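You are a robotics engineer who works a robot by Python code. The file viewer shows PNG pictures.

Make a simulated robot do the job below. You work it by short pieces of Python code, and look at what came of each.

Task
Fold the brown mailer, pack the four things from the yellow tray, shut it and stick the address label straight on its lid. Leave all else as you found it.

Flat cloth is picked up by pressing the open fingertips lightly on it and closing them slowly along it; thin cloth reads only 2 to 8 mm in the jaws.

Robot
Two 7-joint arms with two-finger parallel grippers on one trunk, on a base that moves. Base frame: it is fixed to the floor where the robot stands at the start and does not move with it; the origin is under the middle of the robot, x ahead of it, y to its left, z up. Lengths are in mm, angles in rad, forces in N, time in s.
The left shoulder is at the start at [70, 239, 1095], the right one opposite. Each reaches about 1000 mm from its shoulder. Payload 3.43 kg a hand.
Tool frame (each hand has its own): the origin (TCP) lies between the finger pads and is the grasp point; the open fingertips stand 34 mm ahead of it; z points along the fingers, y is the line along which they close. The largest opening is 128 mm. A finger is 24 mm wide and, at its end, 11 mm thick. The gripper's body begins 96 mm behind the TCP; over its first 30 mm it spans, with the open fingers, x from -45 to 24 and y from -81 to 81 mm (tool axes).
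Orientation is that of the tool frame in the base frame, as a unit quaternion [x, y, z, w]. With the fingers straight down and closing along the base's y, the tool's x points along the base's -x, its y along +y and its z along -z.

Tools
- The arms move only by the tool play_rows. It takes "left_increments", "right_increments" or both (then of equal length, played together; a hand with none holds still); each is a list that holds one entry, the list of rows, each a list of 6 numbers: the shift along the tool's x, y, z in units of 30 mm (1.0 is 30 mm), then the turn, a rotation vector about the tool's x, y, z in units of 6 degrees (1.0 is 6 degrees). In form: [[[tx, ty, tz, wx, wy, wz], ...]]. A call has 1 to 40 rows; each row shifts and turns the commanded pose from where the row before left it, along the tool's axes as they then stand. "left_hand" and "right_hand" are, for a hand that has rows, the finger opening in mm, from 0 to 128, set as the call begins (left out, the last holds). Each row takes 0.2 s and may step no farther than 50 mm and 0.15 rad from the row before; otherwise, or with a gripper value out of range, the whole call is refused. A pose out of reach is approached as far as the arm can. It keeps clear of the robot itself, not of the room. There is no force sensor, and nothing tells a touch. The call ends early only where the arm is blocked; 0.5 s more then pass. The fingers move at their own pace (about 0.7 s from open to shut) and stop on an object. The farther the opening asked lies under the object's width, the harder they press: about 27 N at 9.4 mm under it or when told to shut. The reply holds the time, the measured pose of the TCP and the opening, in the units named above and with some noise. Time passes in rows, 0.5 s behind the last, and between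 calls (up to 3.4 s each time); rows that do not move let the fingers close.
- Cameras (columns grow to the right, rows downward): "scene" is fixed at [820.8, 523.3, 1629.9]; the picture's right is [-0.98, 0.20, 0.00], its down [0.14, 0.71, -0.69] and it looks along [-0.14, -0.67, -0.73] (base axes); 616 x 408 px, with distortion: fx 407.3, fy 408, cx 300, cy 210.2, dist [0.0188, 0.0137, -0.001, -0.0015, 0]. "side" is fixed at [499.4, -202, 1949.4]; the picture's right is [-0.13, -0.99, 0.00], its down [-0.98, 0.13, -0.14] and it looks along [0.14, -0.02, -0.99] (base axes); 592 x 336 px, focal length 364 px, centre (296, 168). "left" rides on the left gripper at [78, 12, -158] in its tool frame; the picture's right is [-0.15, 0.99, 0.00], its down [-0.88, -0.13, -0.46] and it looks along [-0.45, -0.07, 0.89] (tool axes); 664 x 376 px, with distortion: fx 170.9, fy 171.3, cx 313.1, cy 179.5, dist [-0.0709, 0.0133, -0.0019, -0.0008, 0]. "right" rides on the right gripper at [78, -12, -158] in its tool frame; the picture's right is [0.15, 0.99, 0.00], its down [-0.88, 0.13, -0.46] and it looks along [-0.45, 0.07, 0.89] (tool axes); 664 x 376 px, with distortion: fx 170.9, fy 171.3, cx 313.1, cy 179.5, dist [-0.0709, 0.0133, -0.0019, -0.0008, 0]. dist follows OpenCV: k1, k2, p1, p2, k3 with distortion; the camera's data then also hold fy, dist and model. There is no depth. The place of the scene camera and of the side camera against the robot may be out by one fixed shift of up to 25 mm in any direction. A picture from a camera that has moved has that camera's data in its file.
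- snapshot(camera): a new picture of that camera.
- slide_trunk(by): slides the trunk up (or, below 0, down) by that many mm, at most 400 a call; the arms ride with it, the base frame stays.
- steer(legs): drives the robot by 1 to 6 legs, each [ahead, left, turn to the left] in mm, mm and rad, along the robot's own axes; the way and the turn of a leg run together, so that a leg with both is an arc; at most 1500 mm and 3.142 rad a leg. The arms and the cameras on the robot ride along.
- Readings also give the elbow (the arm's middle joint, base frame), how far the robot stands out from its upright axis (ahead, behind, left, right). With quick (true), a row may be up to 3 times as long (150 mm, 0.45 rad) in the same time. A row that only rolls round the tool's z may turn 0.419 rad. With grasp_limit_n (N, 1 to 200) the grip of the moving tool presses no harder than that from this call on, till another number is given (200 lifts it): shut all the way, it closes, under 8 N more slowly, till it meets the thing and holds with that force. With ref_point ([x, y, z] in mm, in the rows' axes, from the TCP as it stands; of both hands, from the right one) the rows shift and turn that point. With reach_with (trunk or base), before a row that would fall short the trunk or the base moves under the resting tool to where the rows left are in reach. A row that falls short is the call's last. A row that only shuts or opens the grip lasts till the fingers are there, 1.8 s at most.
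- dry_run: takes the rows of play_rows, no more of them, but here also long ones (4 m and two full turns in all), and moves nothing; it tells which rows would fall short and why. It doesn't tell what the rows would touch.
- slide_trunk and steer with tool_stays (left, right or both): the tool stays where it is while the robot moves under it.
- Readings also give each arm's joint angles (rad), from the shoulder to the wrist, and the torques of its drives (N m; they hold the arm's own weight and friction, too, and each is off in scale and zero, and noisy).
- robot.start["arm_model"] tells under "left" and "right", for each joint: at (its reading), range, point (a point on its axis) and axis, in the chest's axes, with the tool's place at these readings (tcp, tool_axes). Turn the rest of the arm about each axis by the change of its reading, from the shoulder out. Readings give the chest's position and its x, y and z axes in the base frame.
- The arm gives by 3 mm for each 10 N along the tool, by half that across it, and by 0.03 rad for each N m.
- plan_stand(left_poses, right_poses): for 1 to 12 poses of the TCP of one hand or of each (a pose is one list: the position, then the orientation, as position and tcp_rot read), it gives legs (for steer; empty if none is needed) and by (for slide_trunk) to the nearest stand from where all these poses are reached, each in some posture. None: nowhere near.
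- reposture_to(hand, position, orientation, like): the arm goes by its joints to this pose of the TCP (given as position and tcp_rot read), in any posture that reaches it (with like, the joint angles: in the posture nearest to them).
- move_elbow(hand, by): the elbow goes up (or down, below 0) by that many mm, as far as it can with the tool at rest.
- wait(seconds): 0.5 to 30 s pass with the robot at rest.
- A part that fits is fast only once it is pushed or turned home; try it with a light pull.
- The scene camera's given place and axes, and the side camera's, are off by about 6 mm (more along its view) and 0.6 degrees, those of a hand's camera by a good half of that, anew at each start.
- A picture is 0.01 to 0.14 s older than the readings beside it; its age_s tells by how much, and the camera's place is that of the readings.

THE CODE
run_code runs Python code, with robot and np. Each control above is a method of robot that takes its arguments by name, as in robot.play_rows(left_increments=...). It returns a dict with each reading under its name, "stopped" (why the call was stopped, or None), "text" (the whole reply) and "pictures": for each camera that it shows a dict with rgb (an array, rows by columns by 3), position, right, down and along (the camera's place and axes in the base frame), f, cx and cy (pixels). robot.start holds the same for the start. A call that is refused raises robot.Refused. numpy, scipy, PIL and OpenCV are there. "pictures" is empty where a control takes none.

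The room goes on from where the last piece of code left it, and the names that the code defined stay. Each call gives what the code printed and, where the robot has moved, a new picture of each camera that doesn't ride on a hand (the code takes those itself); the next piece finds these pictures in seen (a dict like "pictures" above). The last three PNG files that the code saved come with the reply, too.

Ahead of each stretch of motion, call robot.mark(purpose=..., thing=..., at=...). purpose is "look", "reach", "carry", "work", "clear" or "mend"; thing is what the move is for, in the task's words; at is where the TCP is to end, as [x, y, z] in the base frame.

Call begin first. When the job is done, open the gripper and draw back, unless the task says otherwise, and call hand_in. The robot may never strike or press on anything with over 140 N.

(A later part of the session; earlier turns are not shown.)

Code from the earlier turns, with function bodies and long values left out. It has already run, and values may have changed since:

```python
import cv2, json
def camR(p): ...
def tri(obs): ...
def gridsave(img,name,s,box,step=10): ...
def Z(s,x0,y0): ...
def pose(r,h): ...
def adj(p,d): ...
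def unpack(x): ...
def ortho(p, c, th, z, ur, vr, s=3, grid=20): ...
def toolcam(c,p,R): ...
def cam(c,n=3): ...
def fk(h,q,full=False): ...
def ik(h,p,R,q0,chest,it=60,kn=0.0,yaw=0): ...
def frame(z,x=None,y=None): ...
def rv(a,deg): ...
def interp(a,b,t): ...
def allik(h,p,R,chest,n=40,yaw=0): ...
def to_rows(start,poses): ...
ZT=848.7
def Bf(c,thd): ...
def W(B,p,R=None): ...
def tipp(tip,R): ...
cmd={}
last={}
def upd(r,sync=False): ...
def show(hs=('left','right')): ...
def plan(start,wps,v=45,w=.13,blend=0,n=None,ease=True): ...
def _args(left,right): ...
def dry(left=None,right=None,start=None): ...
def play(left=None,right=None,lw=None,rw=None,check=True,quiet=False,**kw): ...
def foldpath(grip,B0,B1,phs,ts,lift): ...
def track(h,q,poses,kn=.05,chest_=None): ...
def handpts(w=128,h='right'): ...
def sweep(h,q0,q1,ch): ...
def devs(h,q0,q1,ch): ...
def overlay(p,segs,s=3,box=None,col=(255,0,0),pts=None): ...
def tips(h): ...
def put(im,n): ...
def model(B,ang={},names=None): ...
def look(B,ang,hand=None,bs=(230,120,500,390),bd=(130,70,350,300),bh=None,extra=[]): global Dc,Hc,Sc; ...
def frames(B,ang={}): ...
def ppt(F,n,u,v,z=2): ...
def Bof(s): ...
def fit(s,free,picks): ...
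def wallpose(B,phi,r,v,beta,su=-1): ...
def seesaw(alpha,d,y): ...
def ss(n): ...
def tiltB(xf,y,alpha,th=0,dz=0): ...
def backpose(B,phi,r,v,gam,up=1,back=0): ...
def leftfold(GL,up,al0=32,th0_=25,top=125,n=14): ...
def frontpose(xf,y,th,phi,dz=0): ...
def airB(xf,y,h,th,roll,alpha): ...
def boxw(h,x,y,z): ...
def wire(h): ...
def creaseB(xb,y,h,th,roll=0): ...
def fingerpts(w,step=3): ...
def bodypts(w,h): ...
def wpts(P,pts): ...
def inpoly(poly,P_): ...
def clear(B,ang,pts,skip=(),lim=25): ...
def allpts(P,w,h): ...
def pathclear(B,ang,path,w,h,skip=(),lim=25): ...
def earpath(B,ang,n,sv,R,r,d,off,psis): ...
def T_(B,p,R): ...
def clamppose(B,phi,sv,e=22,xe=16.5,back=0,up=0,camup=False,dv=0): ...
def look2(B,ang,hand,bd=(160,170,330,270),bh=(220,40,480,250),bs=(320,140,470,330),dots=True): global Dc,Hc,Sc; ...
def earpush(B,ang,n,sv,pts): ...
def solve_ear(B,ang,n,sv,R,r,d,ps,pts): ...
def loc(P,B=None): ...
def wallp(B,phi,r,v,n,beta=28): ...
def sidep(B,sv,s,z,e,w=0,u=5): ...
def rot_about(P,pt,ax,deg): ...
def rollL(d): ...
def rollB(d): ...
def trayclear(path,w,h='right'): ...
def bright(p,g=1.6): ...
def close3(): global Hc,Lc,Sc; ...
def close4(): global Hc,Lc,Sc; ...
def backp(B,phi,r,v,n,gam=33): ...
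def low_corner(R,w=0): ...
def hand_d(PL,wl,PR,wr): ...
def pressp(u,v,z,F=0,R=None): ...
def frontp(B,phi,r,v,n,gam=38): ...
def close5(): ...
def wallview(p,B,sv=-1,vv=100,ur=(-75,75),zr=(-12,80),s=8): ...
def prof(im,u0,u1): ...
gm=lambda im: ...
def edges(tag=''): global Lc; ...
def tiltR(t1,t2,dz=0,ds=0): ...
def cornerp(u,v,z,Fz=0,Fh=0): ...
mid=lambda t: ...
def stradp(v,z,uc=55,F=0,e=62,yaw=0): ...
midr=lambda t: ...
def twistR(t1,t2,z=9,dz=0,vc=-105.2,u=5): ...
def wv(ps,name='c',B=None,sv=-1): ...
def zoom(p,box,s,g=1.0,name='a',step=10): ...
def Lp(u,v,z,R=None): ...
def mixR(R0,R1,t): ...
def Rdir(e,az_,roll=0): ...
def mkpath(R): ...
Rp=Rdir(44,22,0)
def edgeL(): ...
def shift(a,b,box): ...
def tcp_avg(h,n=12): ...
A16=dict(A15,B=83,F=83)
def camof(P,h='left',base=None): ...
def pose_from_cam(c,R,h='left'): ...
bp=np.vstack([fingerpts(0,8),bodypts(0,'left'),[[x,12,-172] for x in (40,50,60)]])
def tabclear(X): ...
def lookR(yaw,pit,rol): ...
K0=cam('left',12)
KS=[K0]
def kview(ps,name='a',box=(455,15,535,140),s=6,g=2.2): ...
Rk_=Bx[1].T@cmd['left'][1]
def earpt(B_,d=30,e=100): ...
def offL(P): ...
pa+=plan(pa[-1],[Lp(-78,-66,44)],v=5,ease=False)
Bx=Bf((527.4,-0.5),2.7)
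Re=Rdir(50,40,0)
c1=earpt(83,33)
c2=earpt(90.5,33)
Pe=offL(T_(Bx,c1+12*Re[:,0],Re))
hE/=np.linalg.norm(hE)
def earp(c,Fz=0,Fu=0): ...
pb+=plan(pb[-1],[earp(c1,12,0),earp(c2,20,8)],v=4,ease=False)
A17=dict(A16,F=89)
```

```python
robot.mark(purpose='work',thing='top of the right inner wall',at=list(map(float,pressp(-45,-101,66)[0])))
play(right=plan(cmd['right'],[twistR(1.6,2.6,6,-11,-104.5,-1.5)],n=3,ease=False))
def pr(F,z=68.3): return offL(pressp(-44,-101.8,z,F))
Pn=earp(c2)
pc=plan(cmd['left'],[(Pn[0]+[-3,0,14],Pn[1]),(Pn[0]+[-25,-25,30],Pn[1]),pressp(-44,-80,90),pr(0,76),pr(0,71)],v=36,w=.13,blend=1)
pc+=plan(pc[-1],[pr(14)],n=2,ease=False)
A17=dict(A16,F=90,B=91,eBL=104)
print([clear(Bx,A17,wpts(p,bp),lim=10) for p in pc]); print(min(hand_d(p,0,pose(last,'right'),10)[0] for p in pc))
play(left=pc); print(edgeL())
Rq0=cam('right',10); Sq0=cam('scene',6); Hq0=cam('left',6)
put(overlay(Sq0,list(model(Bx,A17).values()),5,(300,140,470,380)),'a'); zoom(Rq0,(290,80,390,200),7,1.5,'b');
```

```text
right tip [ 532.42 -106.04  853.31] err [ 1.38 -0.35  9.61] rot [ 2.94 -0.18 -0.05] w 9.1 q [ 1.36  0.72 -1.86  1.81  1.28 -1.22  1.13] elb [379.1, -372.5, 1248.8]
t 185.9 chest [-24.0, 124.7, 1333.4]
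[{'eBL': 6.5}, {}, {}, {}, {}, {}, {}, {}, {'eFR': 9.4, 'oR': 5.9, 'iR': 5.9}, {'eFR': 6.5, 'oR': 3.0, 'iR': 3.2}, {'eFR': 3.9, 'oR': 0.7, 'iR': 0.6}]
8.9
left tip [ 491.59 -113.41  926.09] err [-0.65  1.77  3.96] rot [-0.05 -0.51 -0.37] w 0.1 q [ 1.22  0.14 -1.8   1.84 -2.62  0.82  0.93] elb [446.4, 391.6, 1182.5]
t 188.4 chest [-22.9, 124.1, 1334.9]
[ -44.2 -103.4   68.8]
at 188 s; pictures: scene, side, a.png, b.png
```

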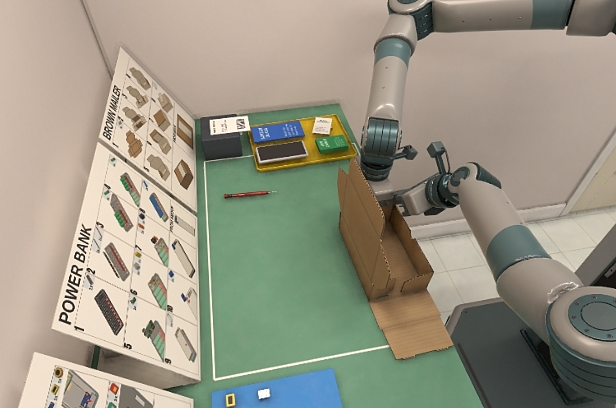

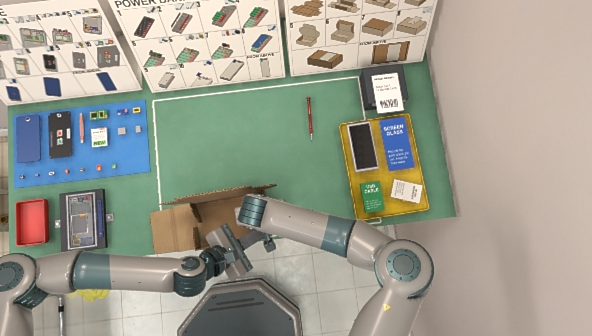

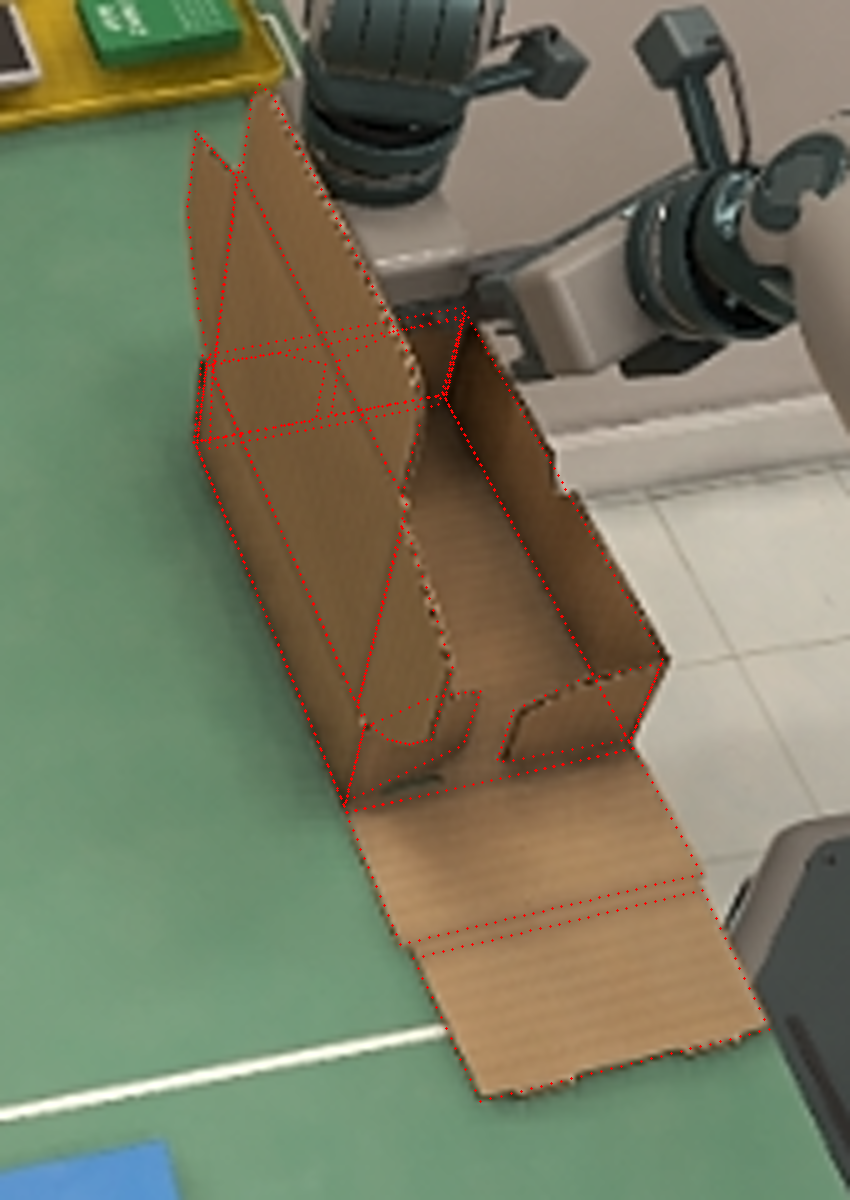

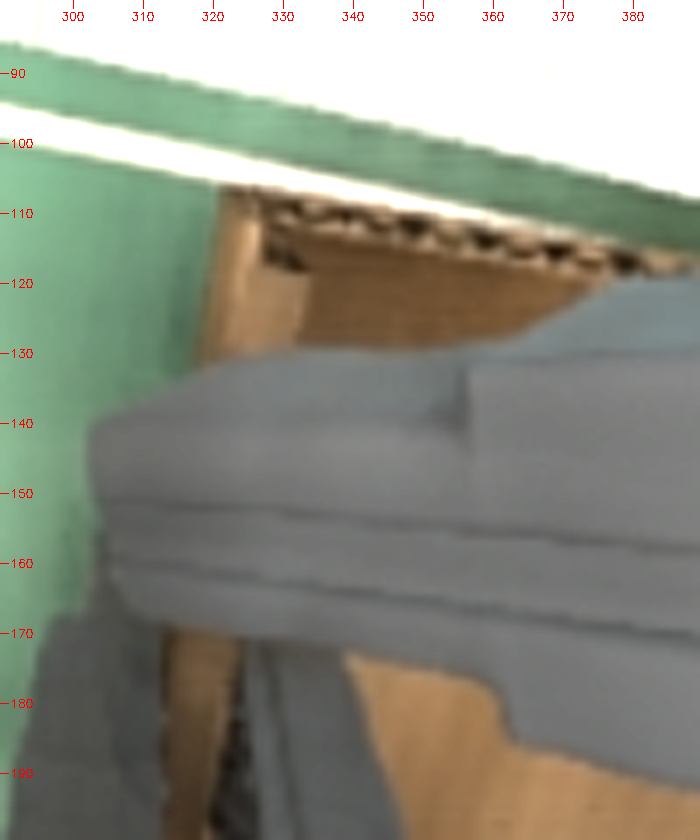

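```python
def rep(tag):
    global Rq
    Rq=cam('right',10); P,_=tcp_avg('left',1)
    print(tag,edgeL(),np.round(loc(P)-12*Rp[:,0],1),[(nm,shift(Rq0,Rq,bx)[1].tolist()) for nm,bx in [('front',(340,104,380,118)),('stripc',(326,114,338,124)),('Lf',(300,128,366,165))]])
rep('14')
play(left=plan(cmd['left'],[pr(50)],n=3,ease=False),right=plan(cmd['right'],[twistR(1.6,2.6,6,-14,-104.5,-1.5)],n=3,ease=False)); rep('50')
if edgeL()[2]>66.3:
    play(left=plan(cmd['left'],[pr(82)],n=3,ease=False)); rep('82')
put(np.hstack([zoom(p,(290,80,390,200),7,1.5,None) for p in (Rq0,Rq)]),'b')
```

```text
14 [ -44.2 -103.4   68.8] [ -45.8 -104.    69.2] [('front', [-0.0, -0.0]), ('stripc', [-0.01, -0.01]), ('Lf', [0.01, 0.0])]
left tip [ 492.16 -118.88  924.08] err [-1.47 -0.98  9.55] rot [-0.77 -1.08 -0.27] w 0.1 q [ 1.21  0.14 -1.8   1.82 -2.64  0.8   0.93] elb [441.2, 391.1, 1175.8]
right tip [ 532.52 -106.11  853.21] err [ 1.48 -0.35 12.51] rot [ 2.83 -0.18 -0.05] w 9.1 q [ 1.36  0.71 -1.86  1.8   1.28 -1.22  1.13] elb [375.7, -370.3, 1253.5]
t 189.5 chest [-26.1, 124.6, 1336.2]
50 [ -43.9 -108.9   66.8] [ -44.8 -107.2   66.6] [('front', [-0.06, 0.0]), ('stripc', [0.02, -0.02]), ('Lf', [-2.46, -1.56])]
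left tip [ 492.55 -119.9   922.04] err [-2.18  0.3  14.45] rot [-1.05 -1.33 -0.29] w 0.1 q [ 1.2   0.13 -1.8   1.81 -2.65  0.8   0.92] elb [438.6, 392.7, 1173.5]
t 190.4 chest [-26.4, 124.9, 1335.7]
82 [ -43.5 -109.9   64.7] [ -45.2 -109.3   65. ] [('front', [-0.08, -0.0]), ('stripc', [0.08, -0.07]), ('Lf', [-2.67, -2.08])]
at 190 s; pictures: scene, side, b.png
```

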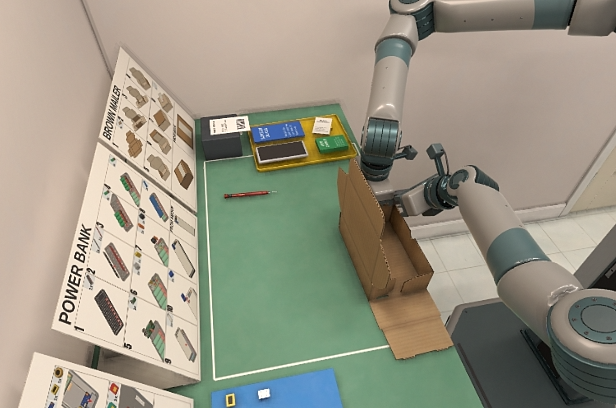

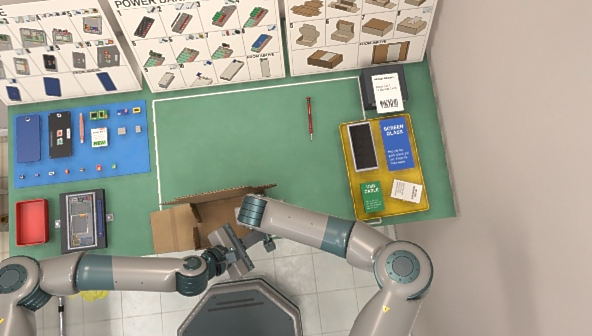

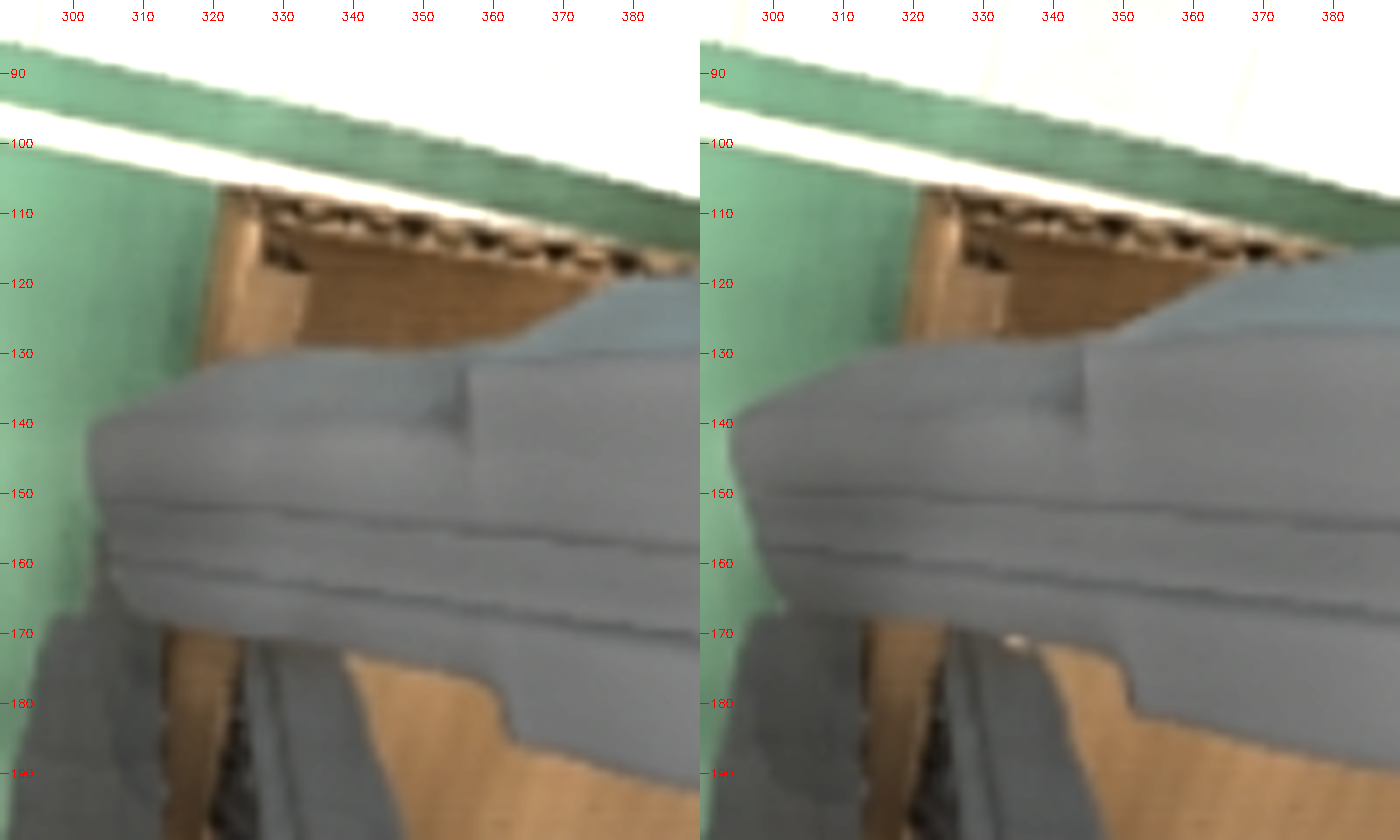

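```python
def pr(F,z=68.3,v=-99.0): return offL(pressp(-45,v,z,F))
robot.mark(purpose='mend',thing='top of the right inner wall',at=list(map(float,pressp(-45,-99.5,66)[0])))
pth=plan(cmd['left'],[pr(0,68,-108),pr(0,73,-104),pr(0,72,-99)],v=10,ease=False)+plan(pr(0,72),[pr(14)],n=2,ease=False)
play(left=pth); Rq0=cam('right',10); rep('14')
play(left=plan(cmd['left'],[pr(50,v=-98.3)],n=3,ease=False)); rep('50')
put(np.hstack([zoom(p,(290,80,390,200),7,1.5,None) for p in (Rq0,Rq)]),'b')
```

```text
left tip [ 489.12 -108.38  926.43] err [-2.12  3.92  4.36] rot [ 0.1 -0.5 -0. ] w 0.1 q [ 1.22  0.15 -1.8   1.85 -2.62  0.82  0.93] elb [441.8, 396.9, 1182.0]
t 191.6 chest [-24.5, 123.7, 1335.2]
14 [-46.4 -98.3  69.1] [-47.5 -99.7  67.7] [('front', [-0.0, 0.0]), ('stripc', [-0.02, -0.03]), ('Lf', [0.01, -0.0])]
left tip [ 490.53 -109.52  924.11] err [-1.91  4.67  9.85] rot [-0.24 -0.76  0.01] w 0.1 q [ 1.21  0.15 -1.8   1.84 -2.63  0.82  0.93] elb [444.6, 397.4, 1176.5]
t 192.4 chest [-25.2, 124.8, 1334.9]
50 [-45.1 -99.5  66.8] [-46.1 -98.7  66.7] [('front', [-0.03, -0.01]), ('stripc', [-0.04, -0.06]), ('Lf', [0.08, -0.41])]
at 192 s; pictures: scene, side, b.png
```

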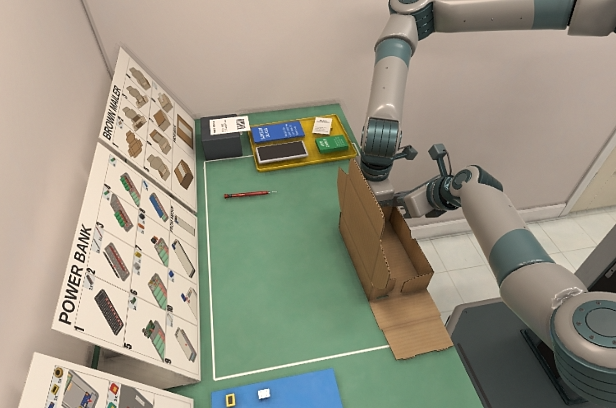

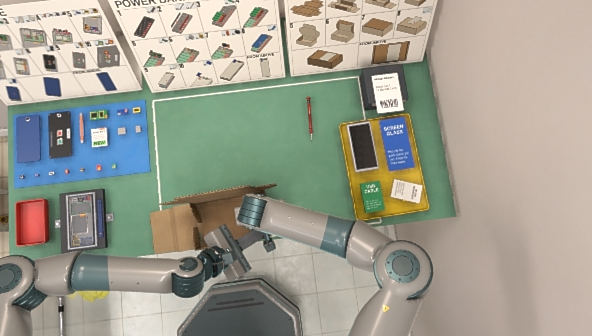

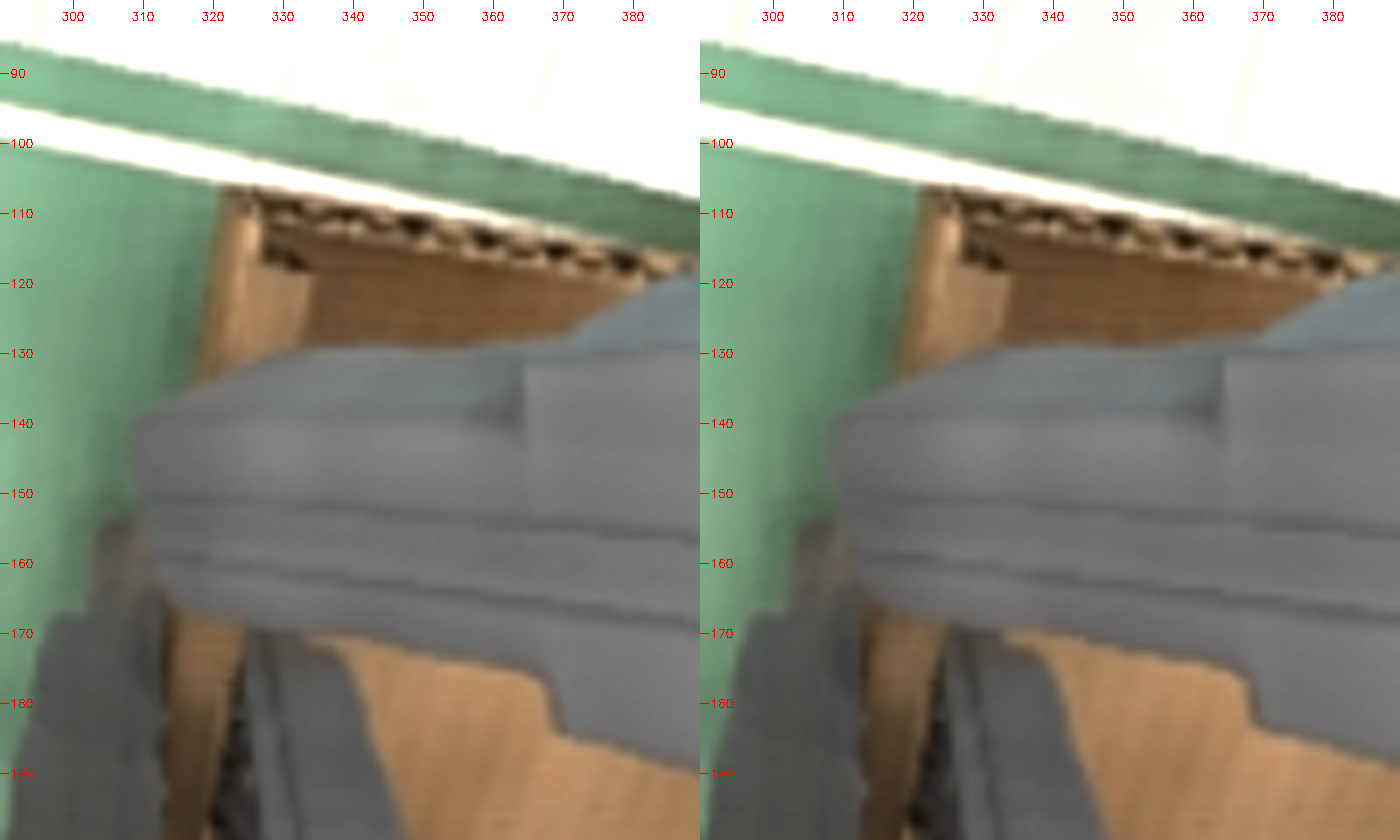

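```python
play(left=plan(cmd['left'],[pr(85,67.5,v=-98)],n=3,ease=False)); rep('85')
put(np.hstack([zoom(p,(290,80,390,200),7,1.5,None) for p in (Rq0,Rq)]),'b')
```

```text
left tip [ 490.37 -109.61  923.82] err [-2.99  6.96 17.92] rot [-0.77 -0.78 -0.43] w 0.1 q [ 1.2   0.15 -1.8   1.84 -2.63  0.81  0.92] elb [440.4, 397.4, 1173.5]
t 193.3 chest [-27.1, 128.2, 1334.9]
85 [-45.2 -99.5  66.5] [-45.8 -98.9  66.1] [('front', [-0.15, -0.02]), ('stripc', [-0.58, -0.19]), ('Lf', [0.36, -0.73])]
at 194 s; pictures: scene, side, b.png
```

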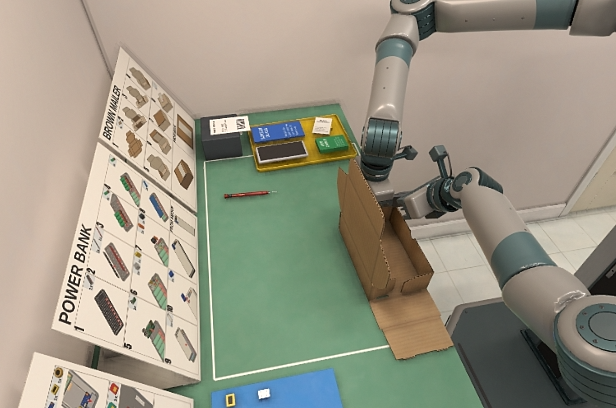

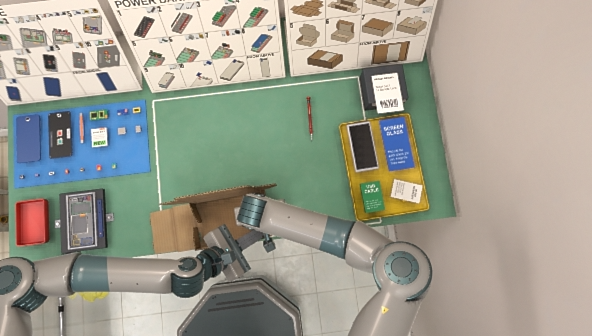

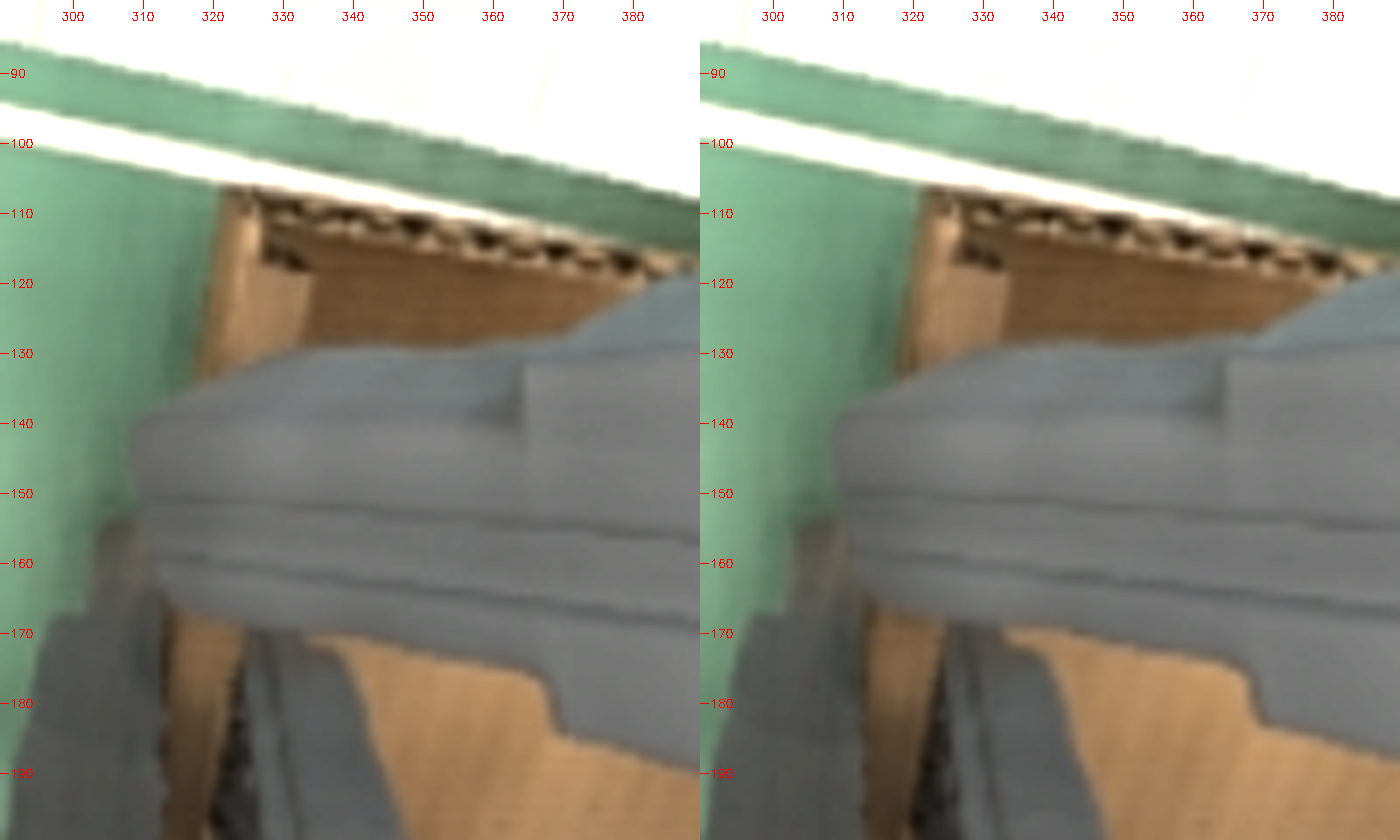

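```python
K5=KS[-1]
put(np.hstack([zoom(K5,(85,90,160,180),10,1.7,None,5),zoom(K5,(480,20,555,110),10,2.4,None,5)]),'a')
# rectified floor views around both slots (z=3)
def floorview(p,B,ur,vr,z=3,s=24,g=1.8):
    im=ortho(p,B[0][:2],np.arctan2(B[1][1,0],B[1][0,0]),ZT+z,ur,vr,s=s,grid=0); im=np.clip(im.astype(float)*g,0,255).astype(np.uint8).copy()
    for v in range(vr[0]+2,vr[1],2):
        X=int((vr[1]-v)*s); cv2.line(im,(X,0),(X,10),(255,0,0),1)
        if v%4==0: cv2.putText(im,str(v),(X-14,24),0,.45,(255,0,0),1)
    for u in range(ur[0]+5,ur[1],5):
        Y=int((ur[1]-u)*s); cv2.line(im,(0,Y),(10,Y),(255,0,0),1); cv2.putText(im,str(u),(12,Y+4),0,.45,(255,0,0),1)
    return im
put(np.hstack([floorview(K5,Bx,(-65,-15),(88,116)),floorview(K5,Bx,(-65,-15),(-116,-88),g=2.4)]),'b')
```

```text
at 194 s; pictures: a.png, b.png
```

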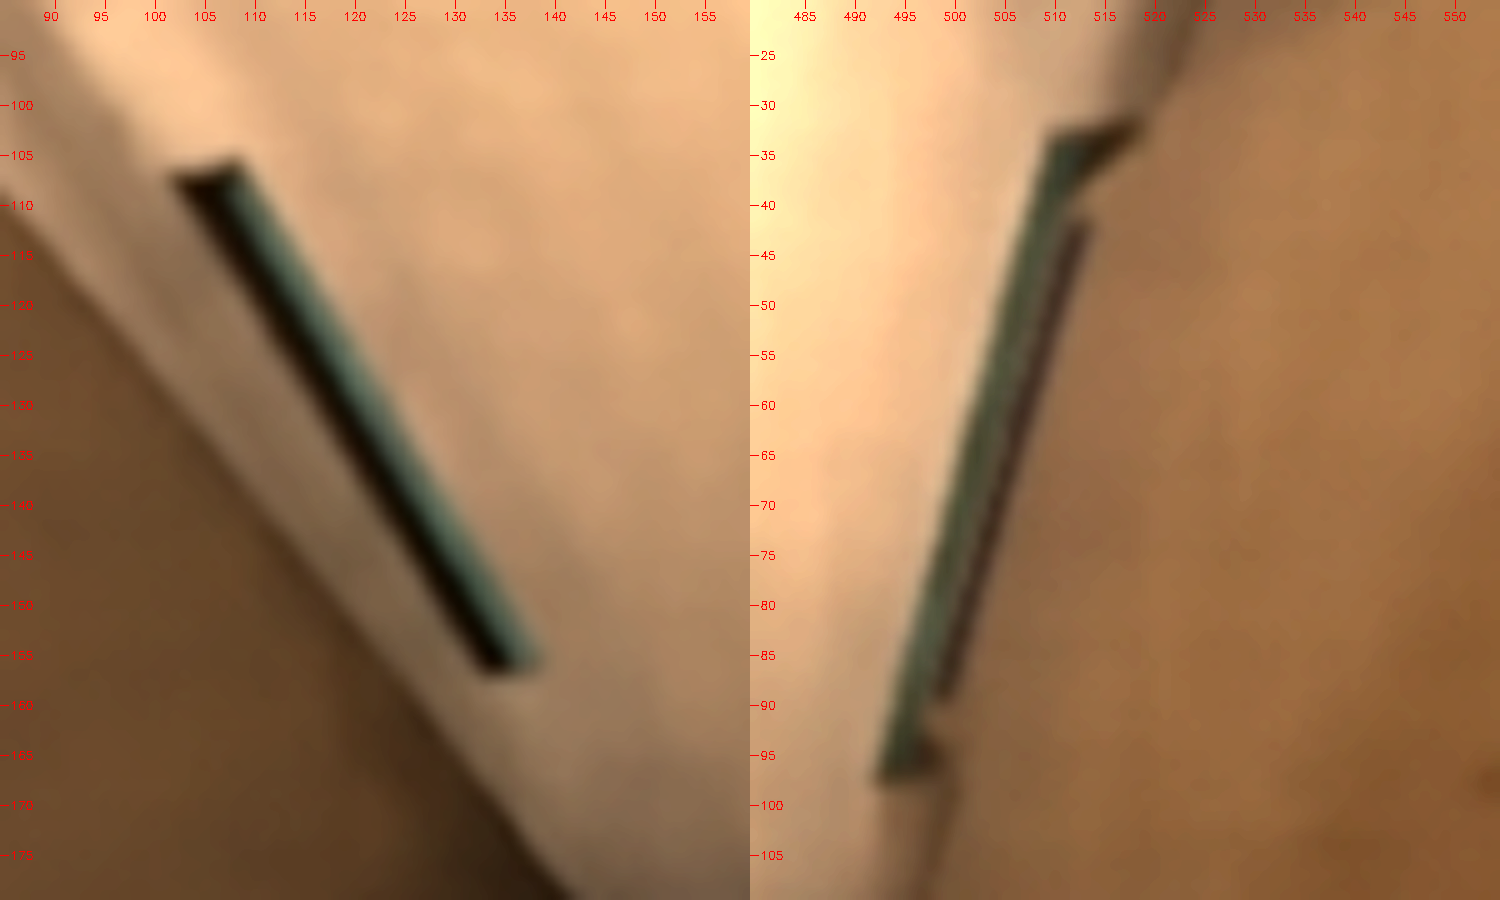

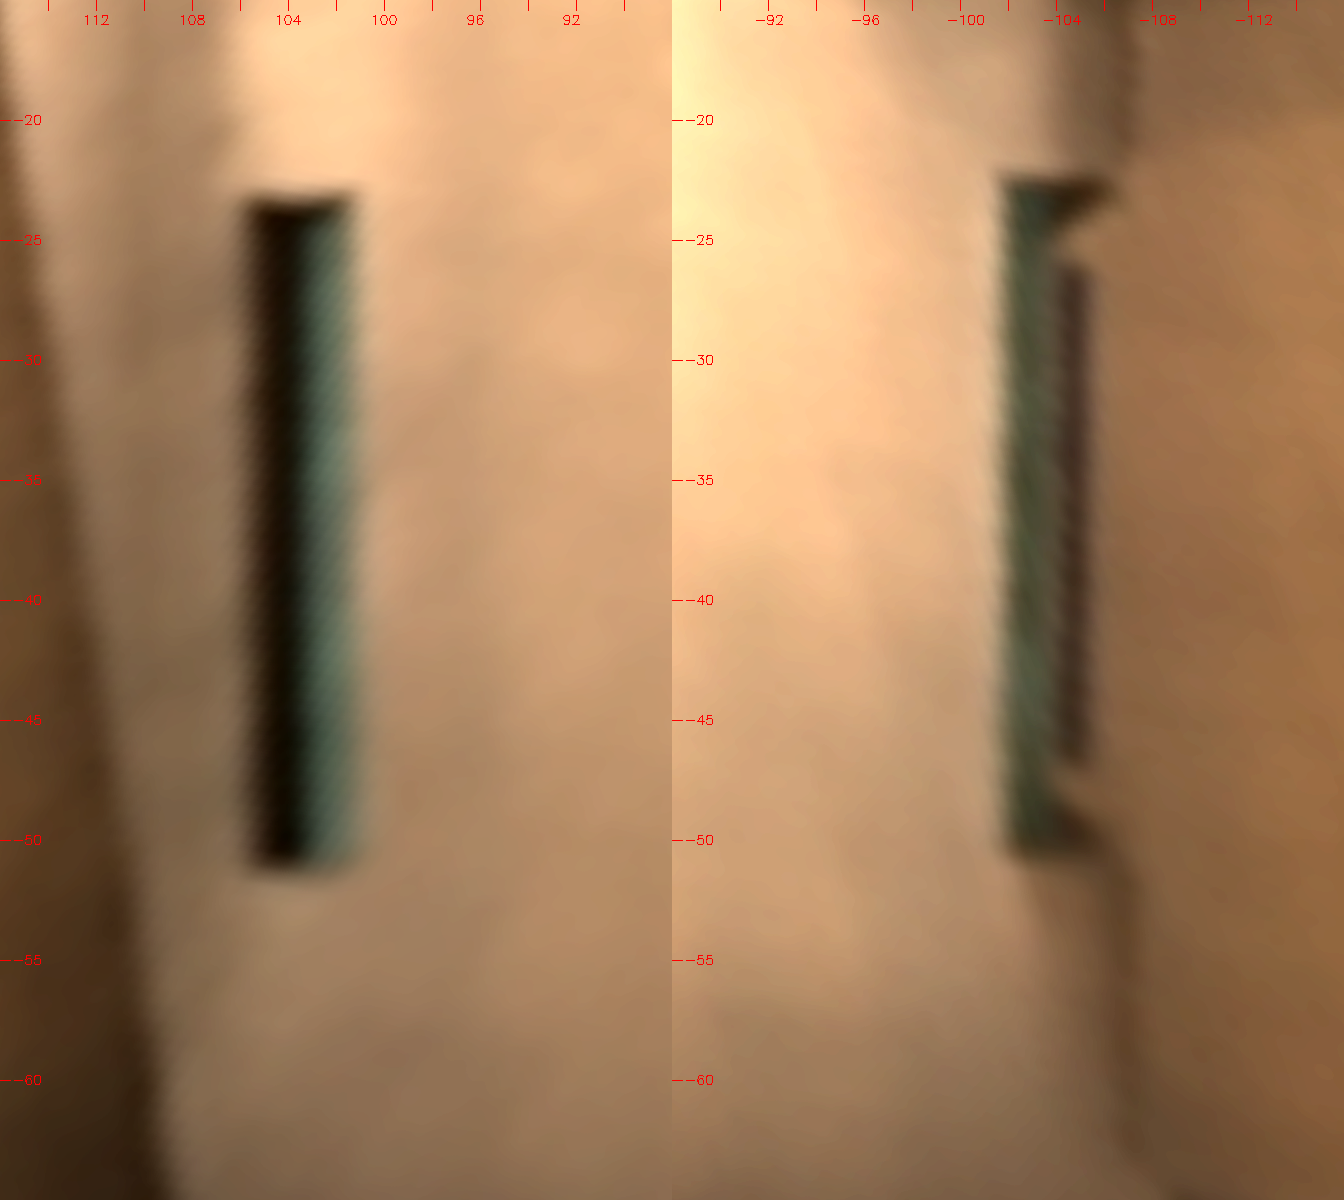

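```python
ims=[]
for K,dz in zip(KS,(0,2,3.5,3.5,4,0)):
    ims.append(floorview(K,Bx,(-60,-14),(-114,-96),z=3+dz,s=20,g=2.6)) if K is not K0 and K is not KS[1] else ims.append(floorview(K,Bx,(-60,-14),(-104,-86),z=3+dz,s=20,g=2.6))
put(np.hstack(ims[:3]),'a'); put(np.hstack(ims[2:]),'b')
```

```text
at 194 s; pictures: a.png, b.png
```

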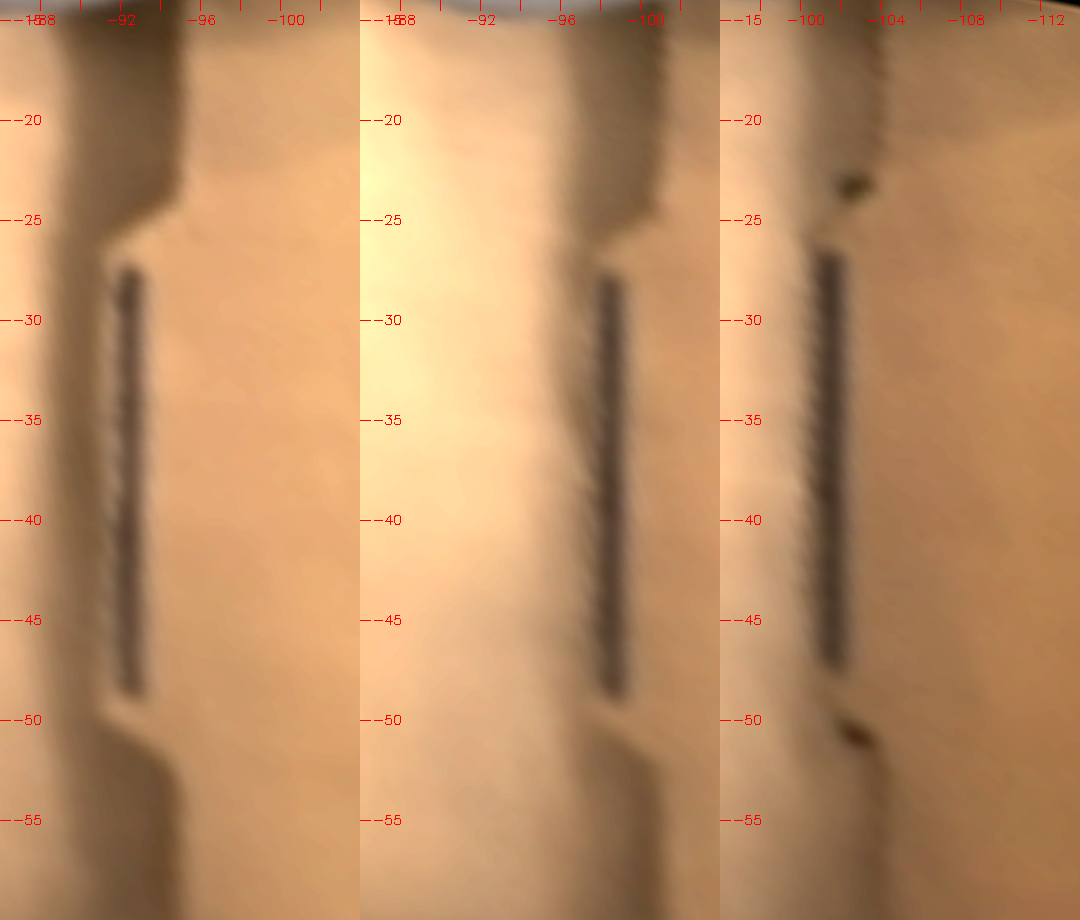

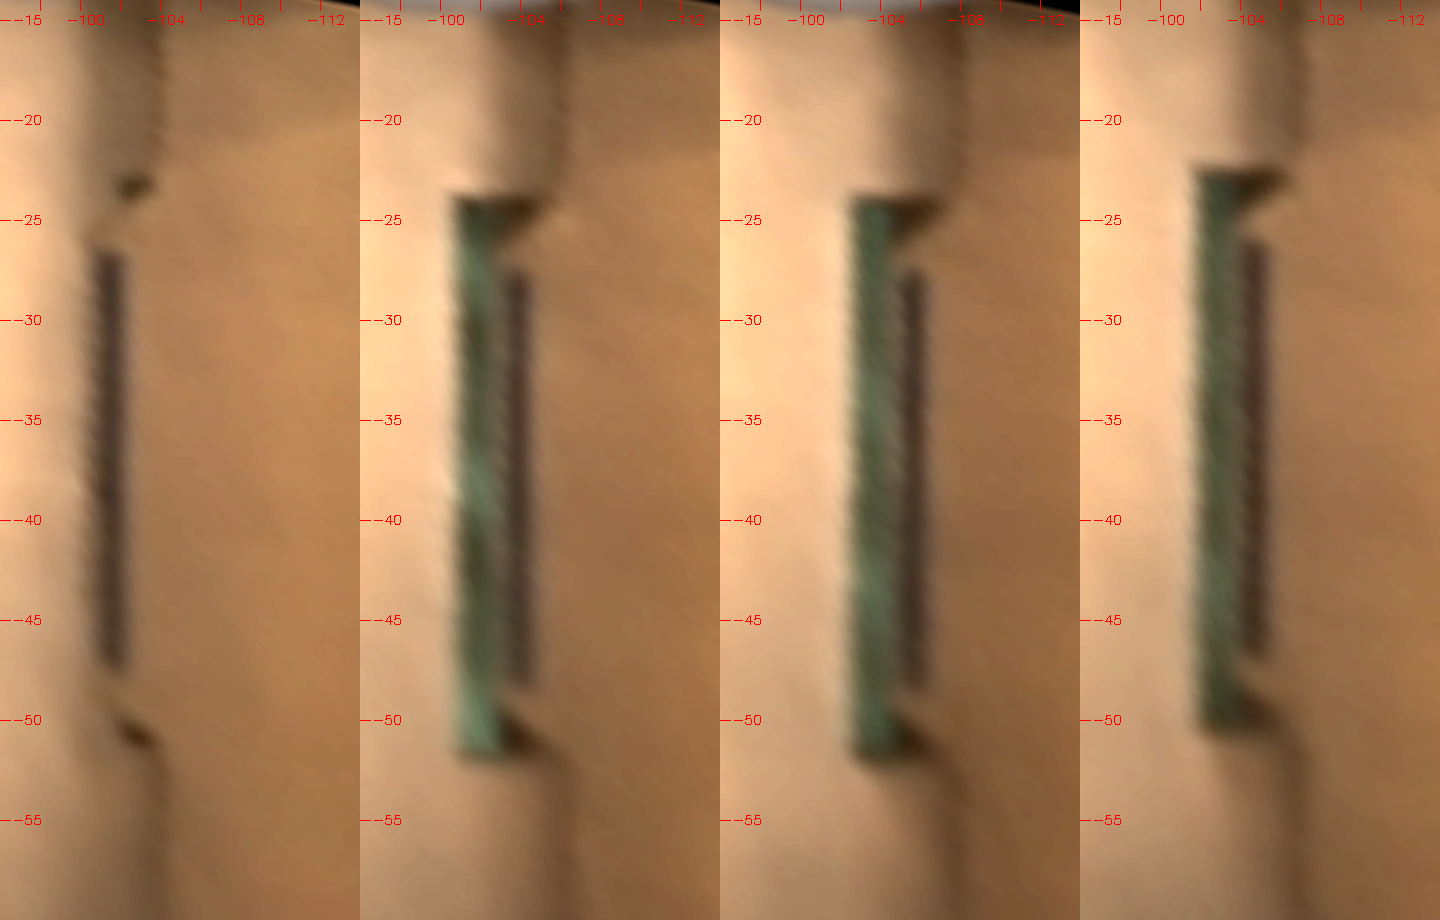

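```python
robot.mark(purpose='work',thing='right inner wall of the mailer',at=list(map(float,twistR(-3.6,0,5,0,-105.5,-1)[0])))
play(left=plan(cmd['left'],[pr(0,70,v=-100)],n=3,ease=False),right=plan(cmd['right'],[twistR(1.6,2.6,5,-2.5,-104.5,-1)],n=3,ease=False),quiet=True)
play(right=plan(cmd['right'],[twistR(-3.6,-2.7,5,-2.5,-105.5,-1)],n=2,ease=False))
Sq=cam('scene',4); put(overlay(Sq,list(model(Bx,A17).values()),5,(300,140,470,380)),'a'); Rq0=cam('right',10); zoom(Rq0,(290,80,390,200),7,1.5,'b');
```

```text
right tip [ 530.62 -104.14  852.98] err [-0.67 -1.67  1.67] rot [-0.45 -0.15 -0.18] w 8.4 q [ 1.33  0.78 -1.82  1.81  1.34 -1.13  1.04] elb [358.7, -395.0, 1250.7]
t 195.8 chest [-21.7, 124.3, 1334.5]
at 196 s; pictures: scene, side, a.png, b.png
```

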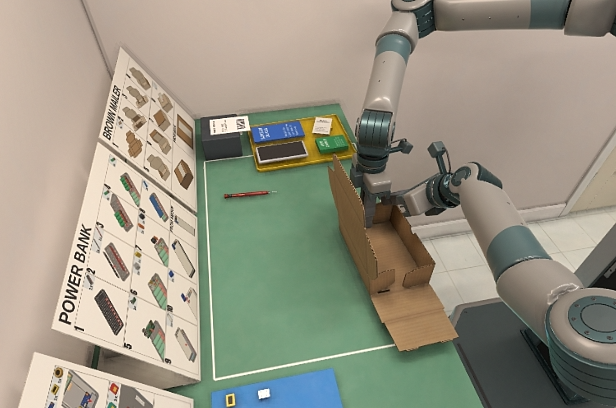

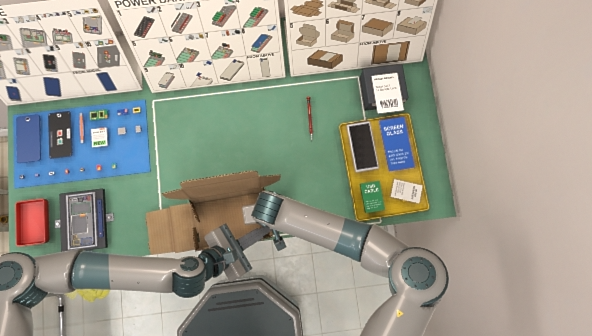

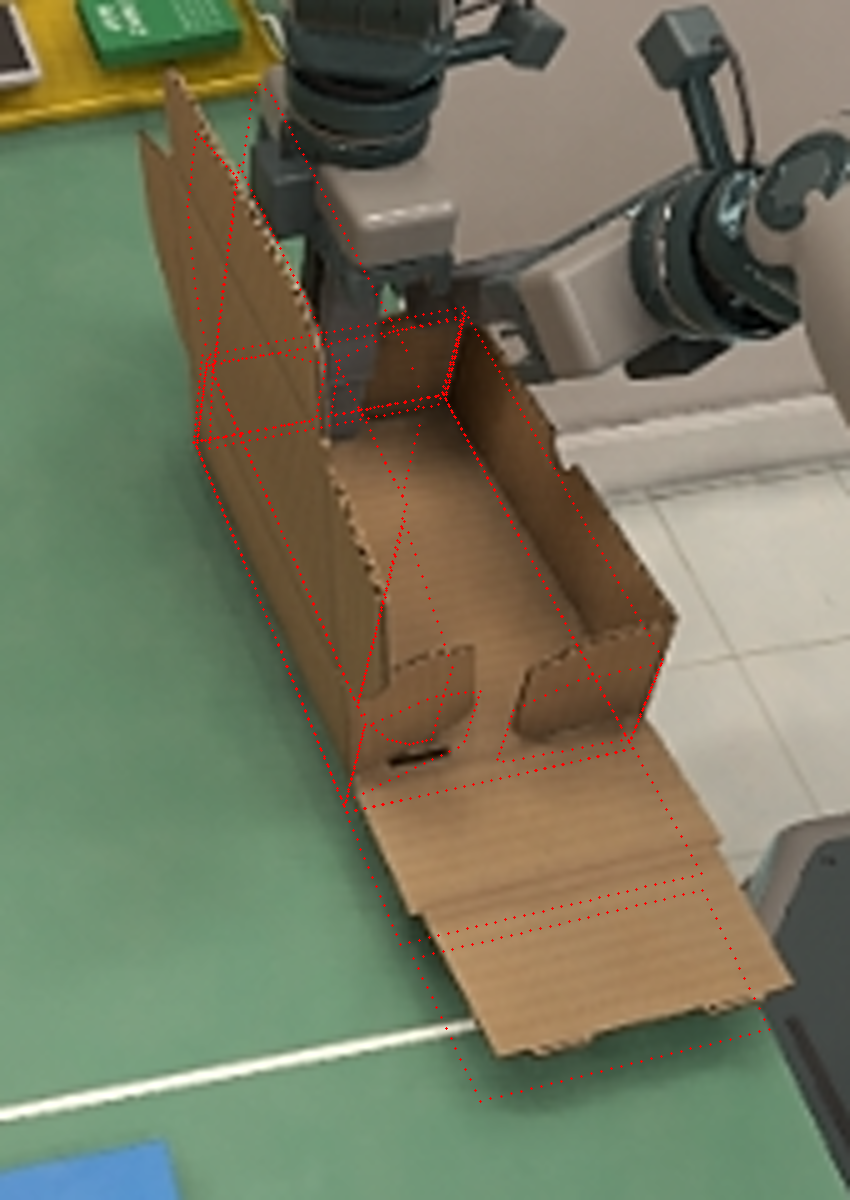

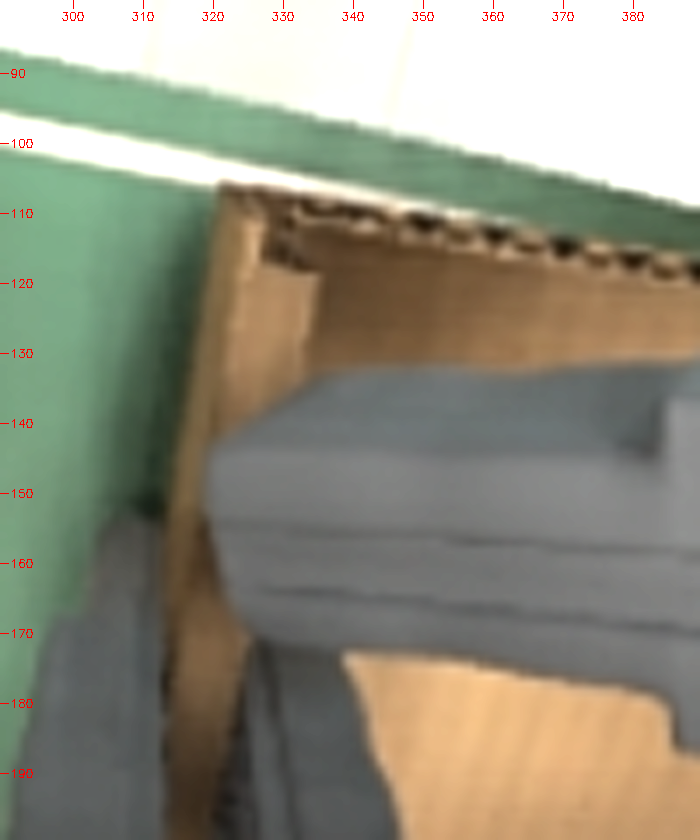

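```python
robot.mark(purpose='mend',thing='right inner wall of the mailer',at=list(map(float,twistR(0,0,6,0,-104.3,-1)[0])))
play(right=plan(cmd['right'],[twistR(0,0,5,0,-104.3,-1)],n=3,ease=False),quiet=True)
play(right=[twistR(0,0,5.5,0,-104.0,-1)]*3,rw=11.2)
Sq=cam('scene',4); put(overlay(Sq,list(model(Bx,A16).values()),5,(300,140,470,380)),'a'); Rq0=cam('right',10); zoom(Rq0,(290,80,390,200),7,1.5,'b'); put(overlay(Rq0,list(model(Bx,A16).values()),4,(250,60,520,280)),'c'); print(edgeL())
```

```text
right tip [ 531.2  -105.93  854.8 ] err [-0.1  -1.57  0.6 ] rot [ 0.11  0.   -0.06] w 13.0 q [ 1.35  0.74 -1.84  1.82  1.29 -1.21  1.11] elb [373.5, -378.8, 1251.3]
t 197.7 chest [-20.2, 122.9, 1333.7]
[-43.7 -99.8  69.9]
at 198 s; pictures: scene, side, a.png, b.png, c.png
```

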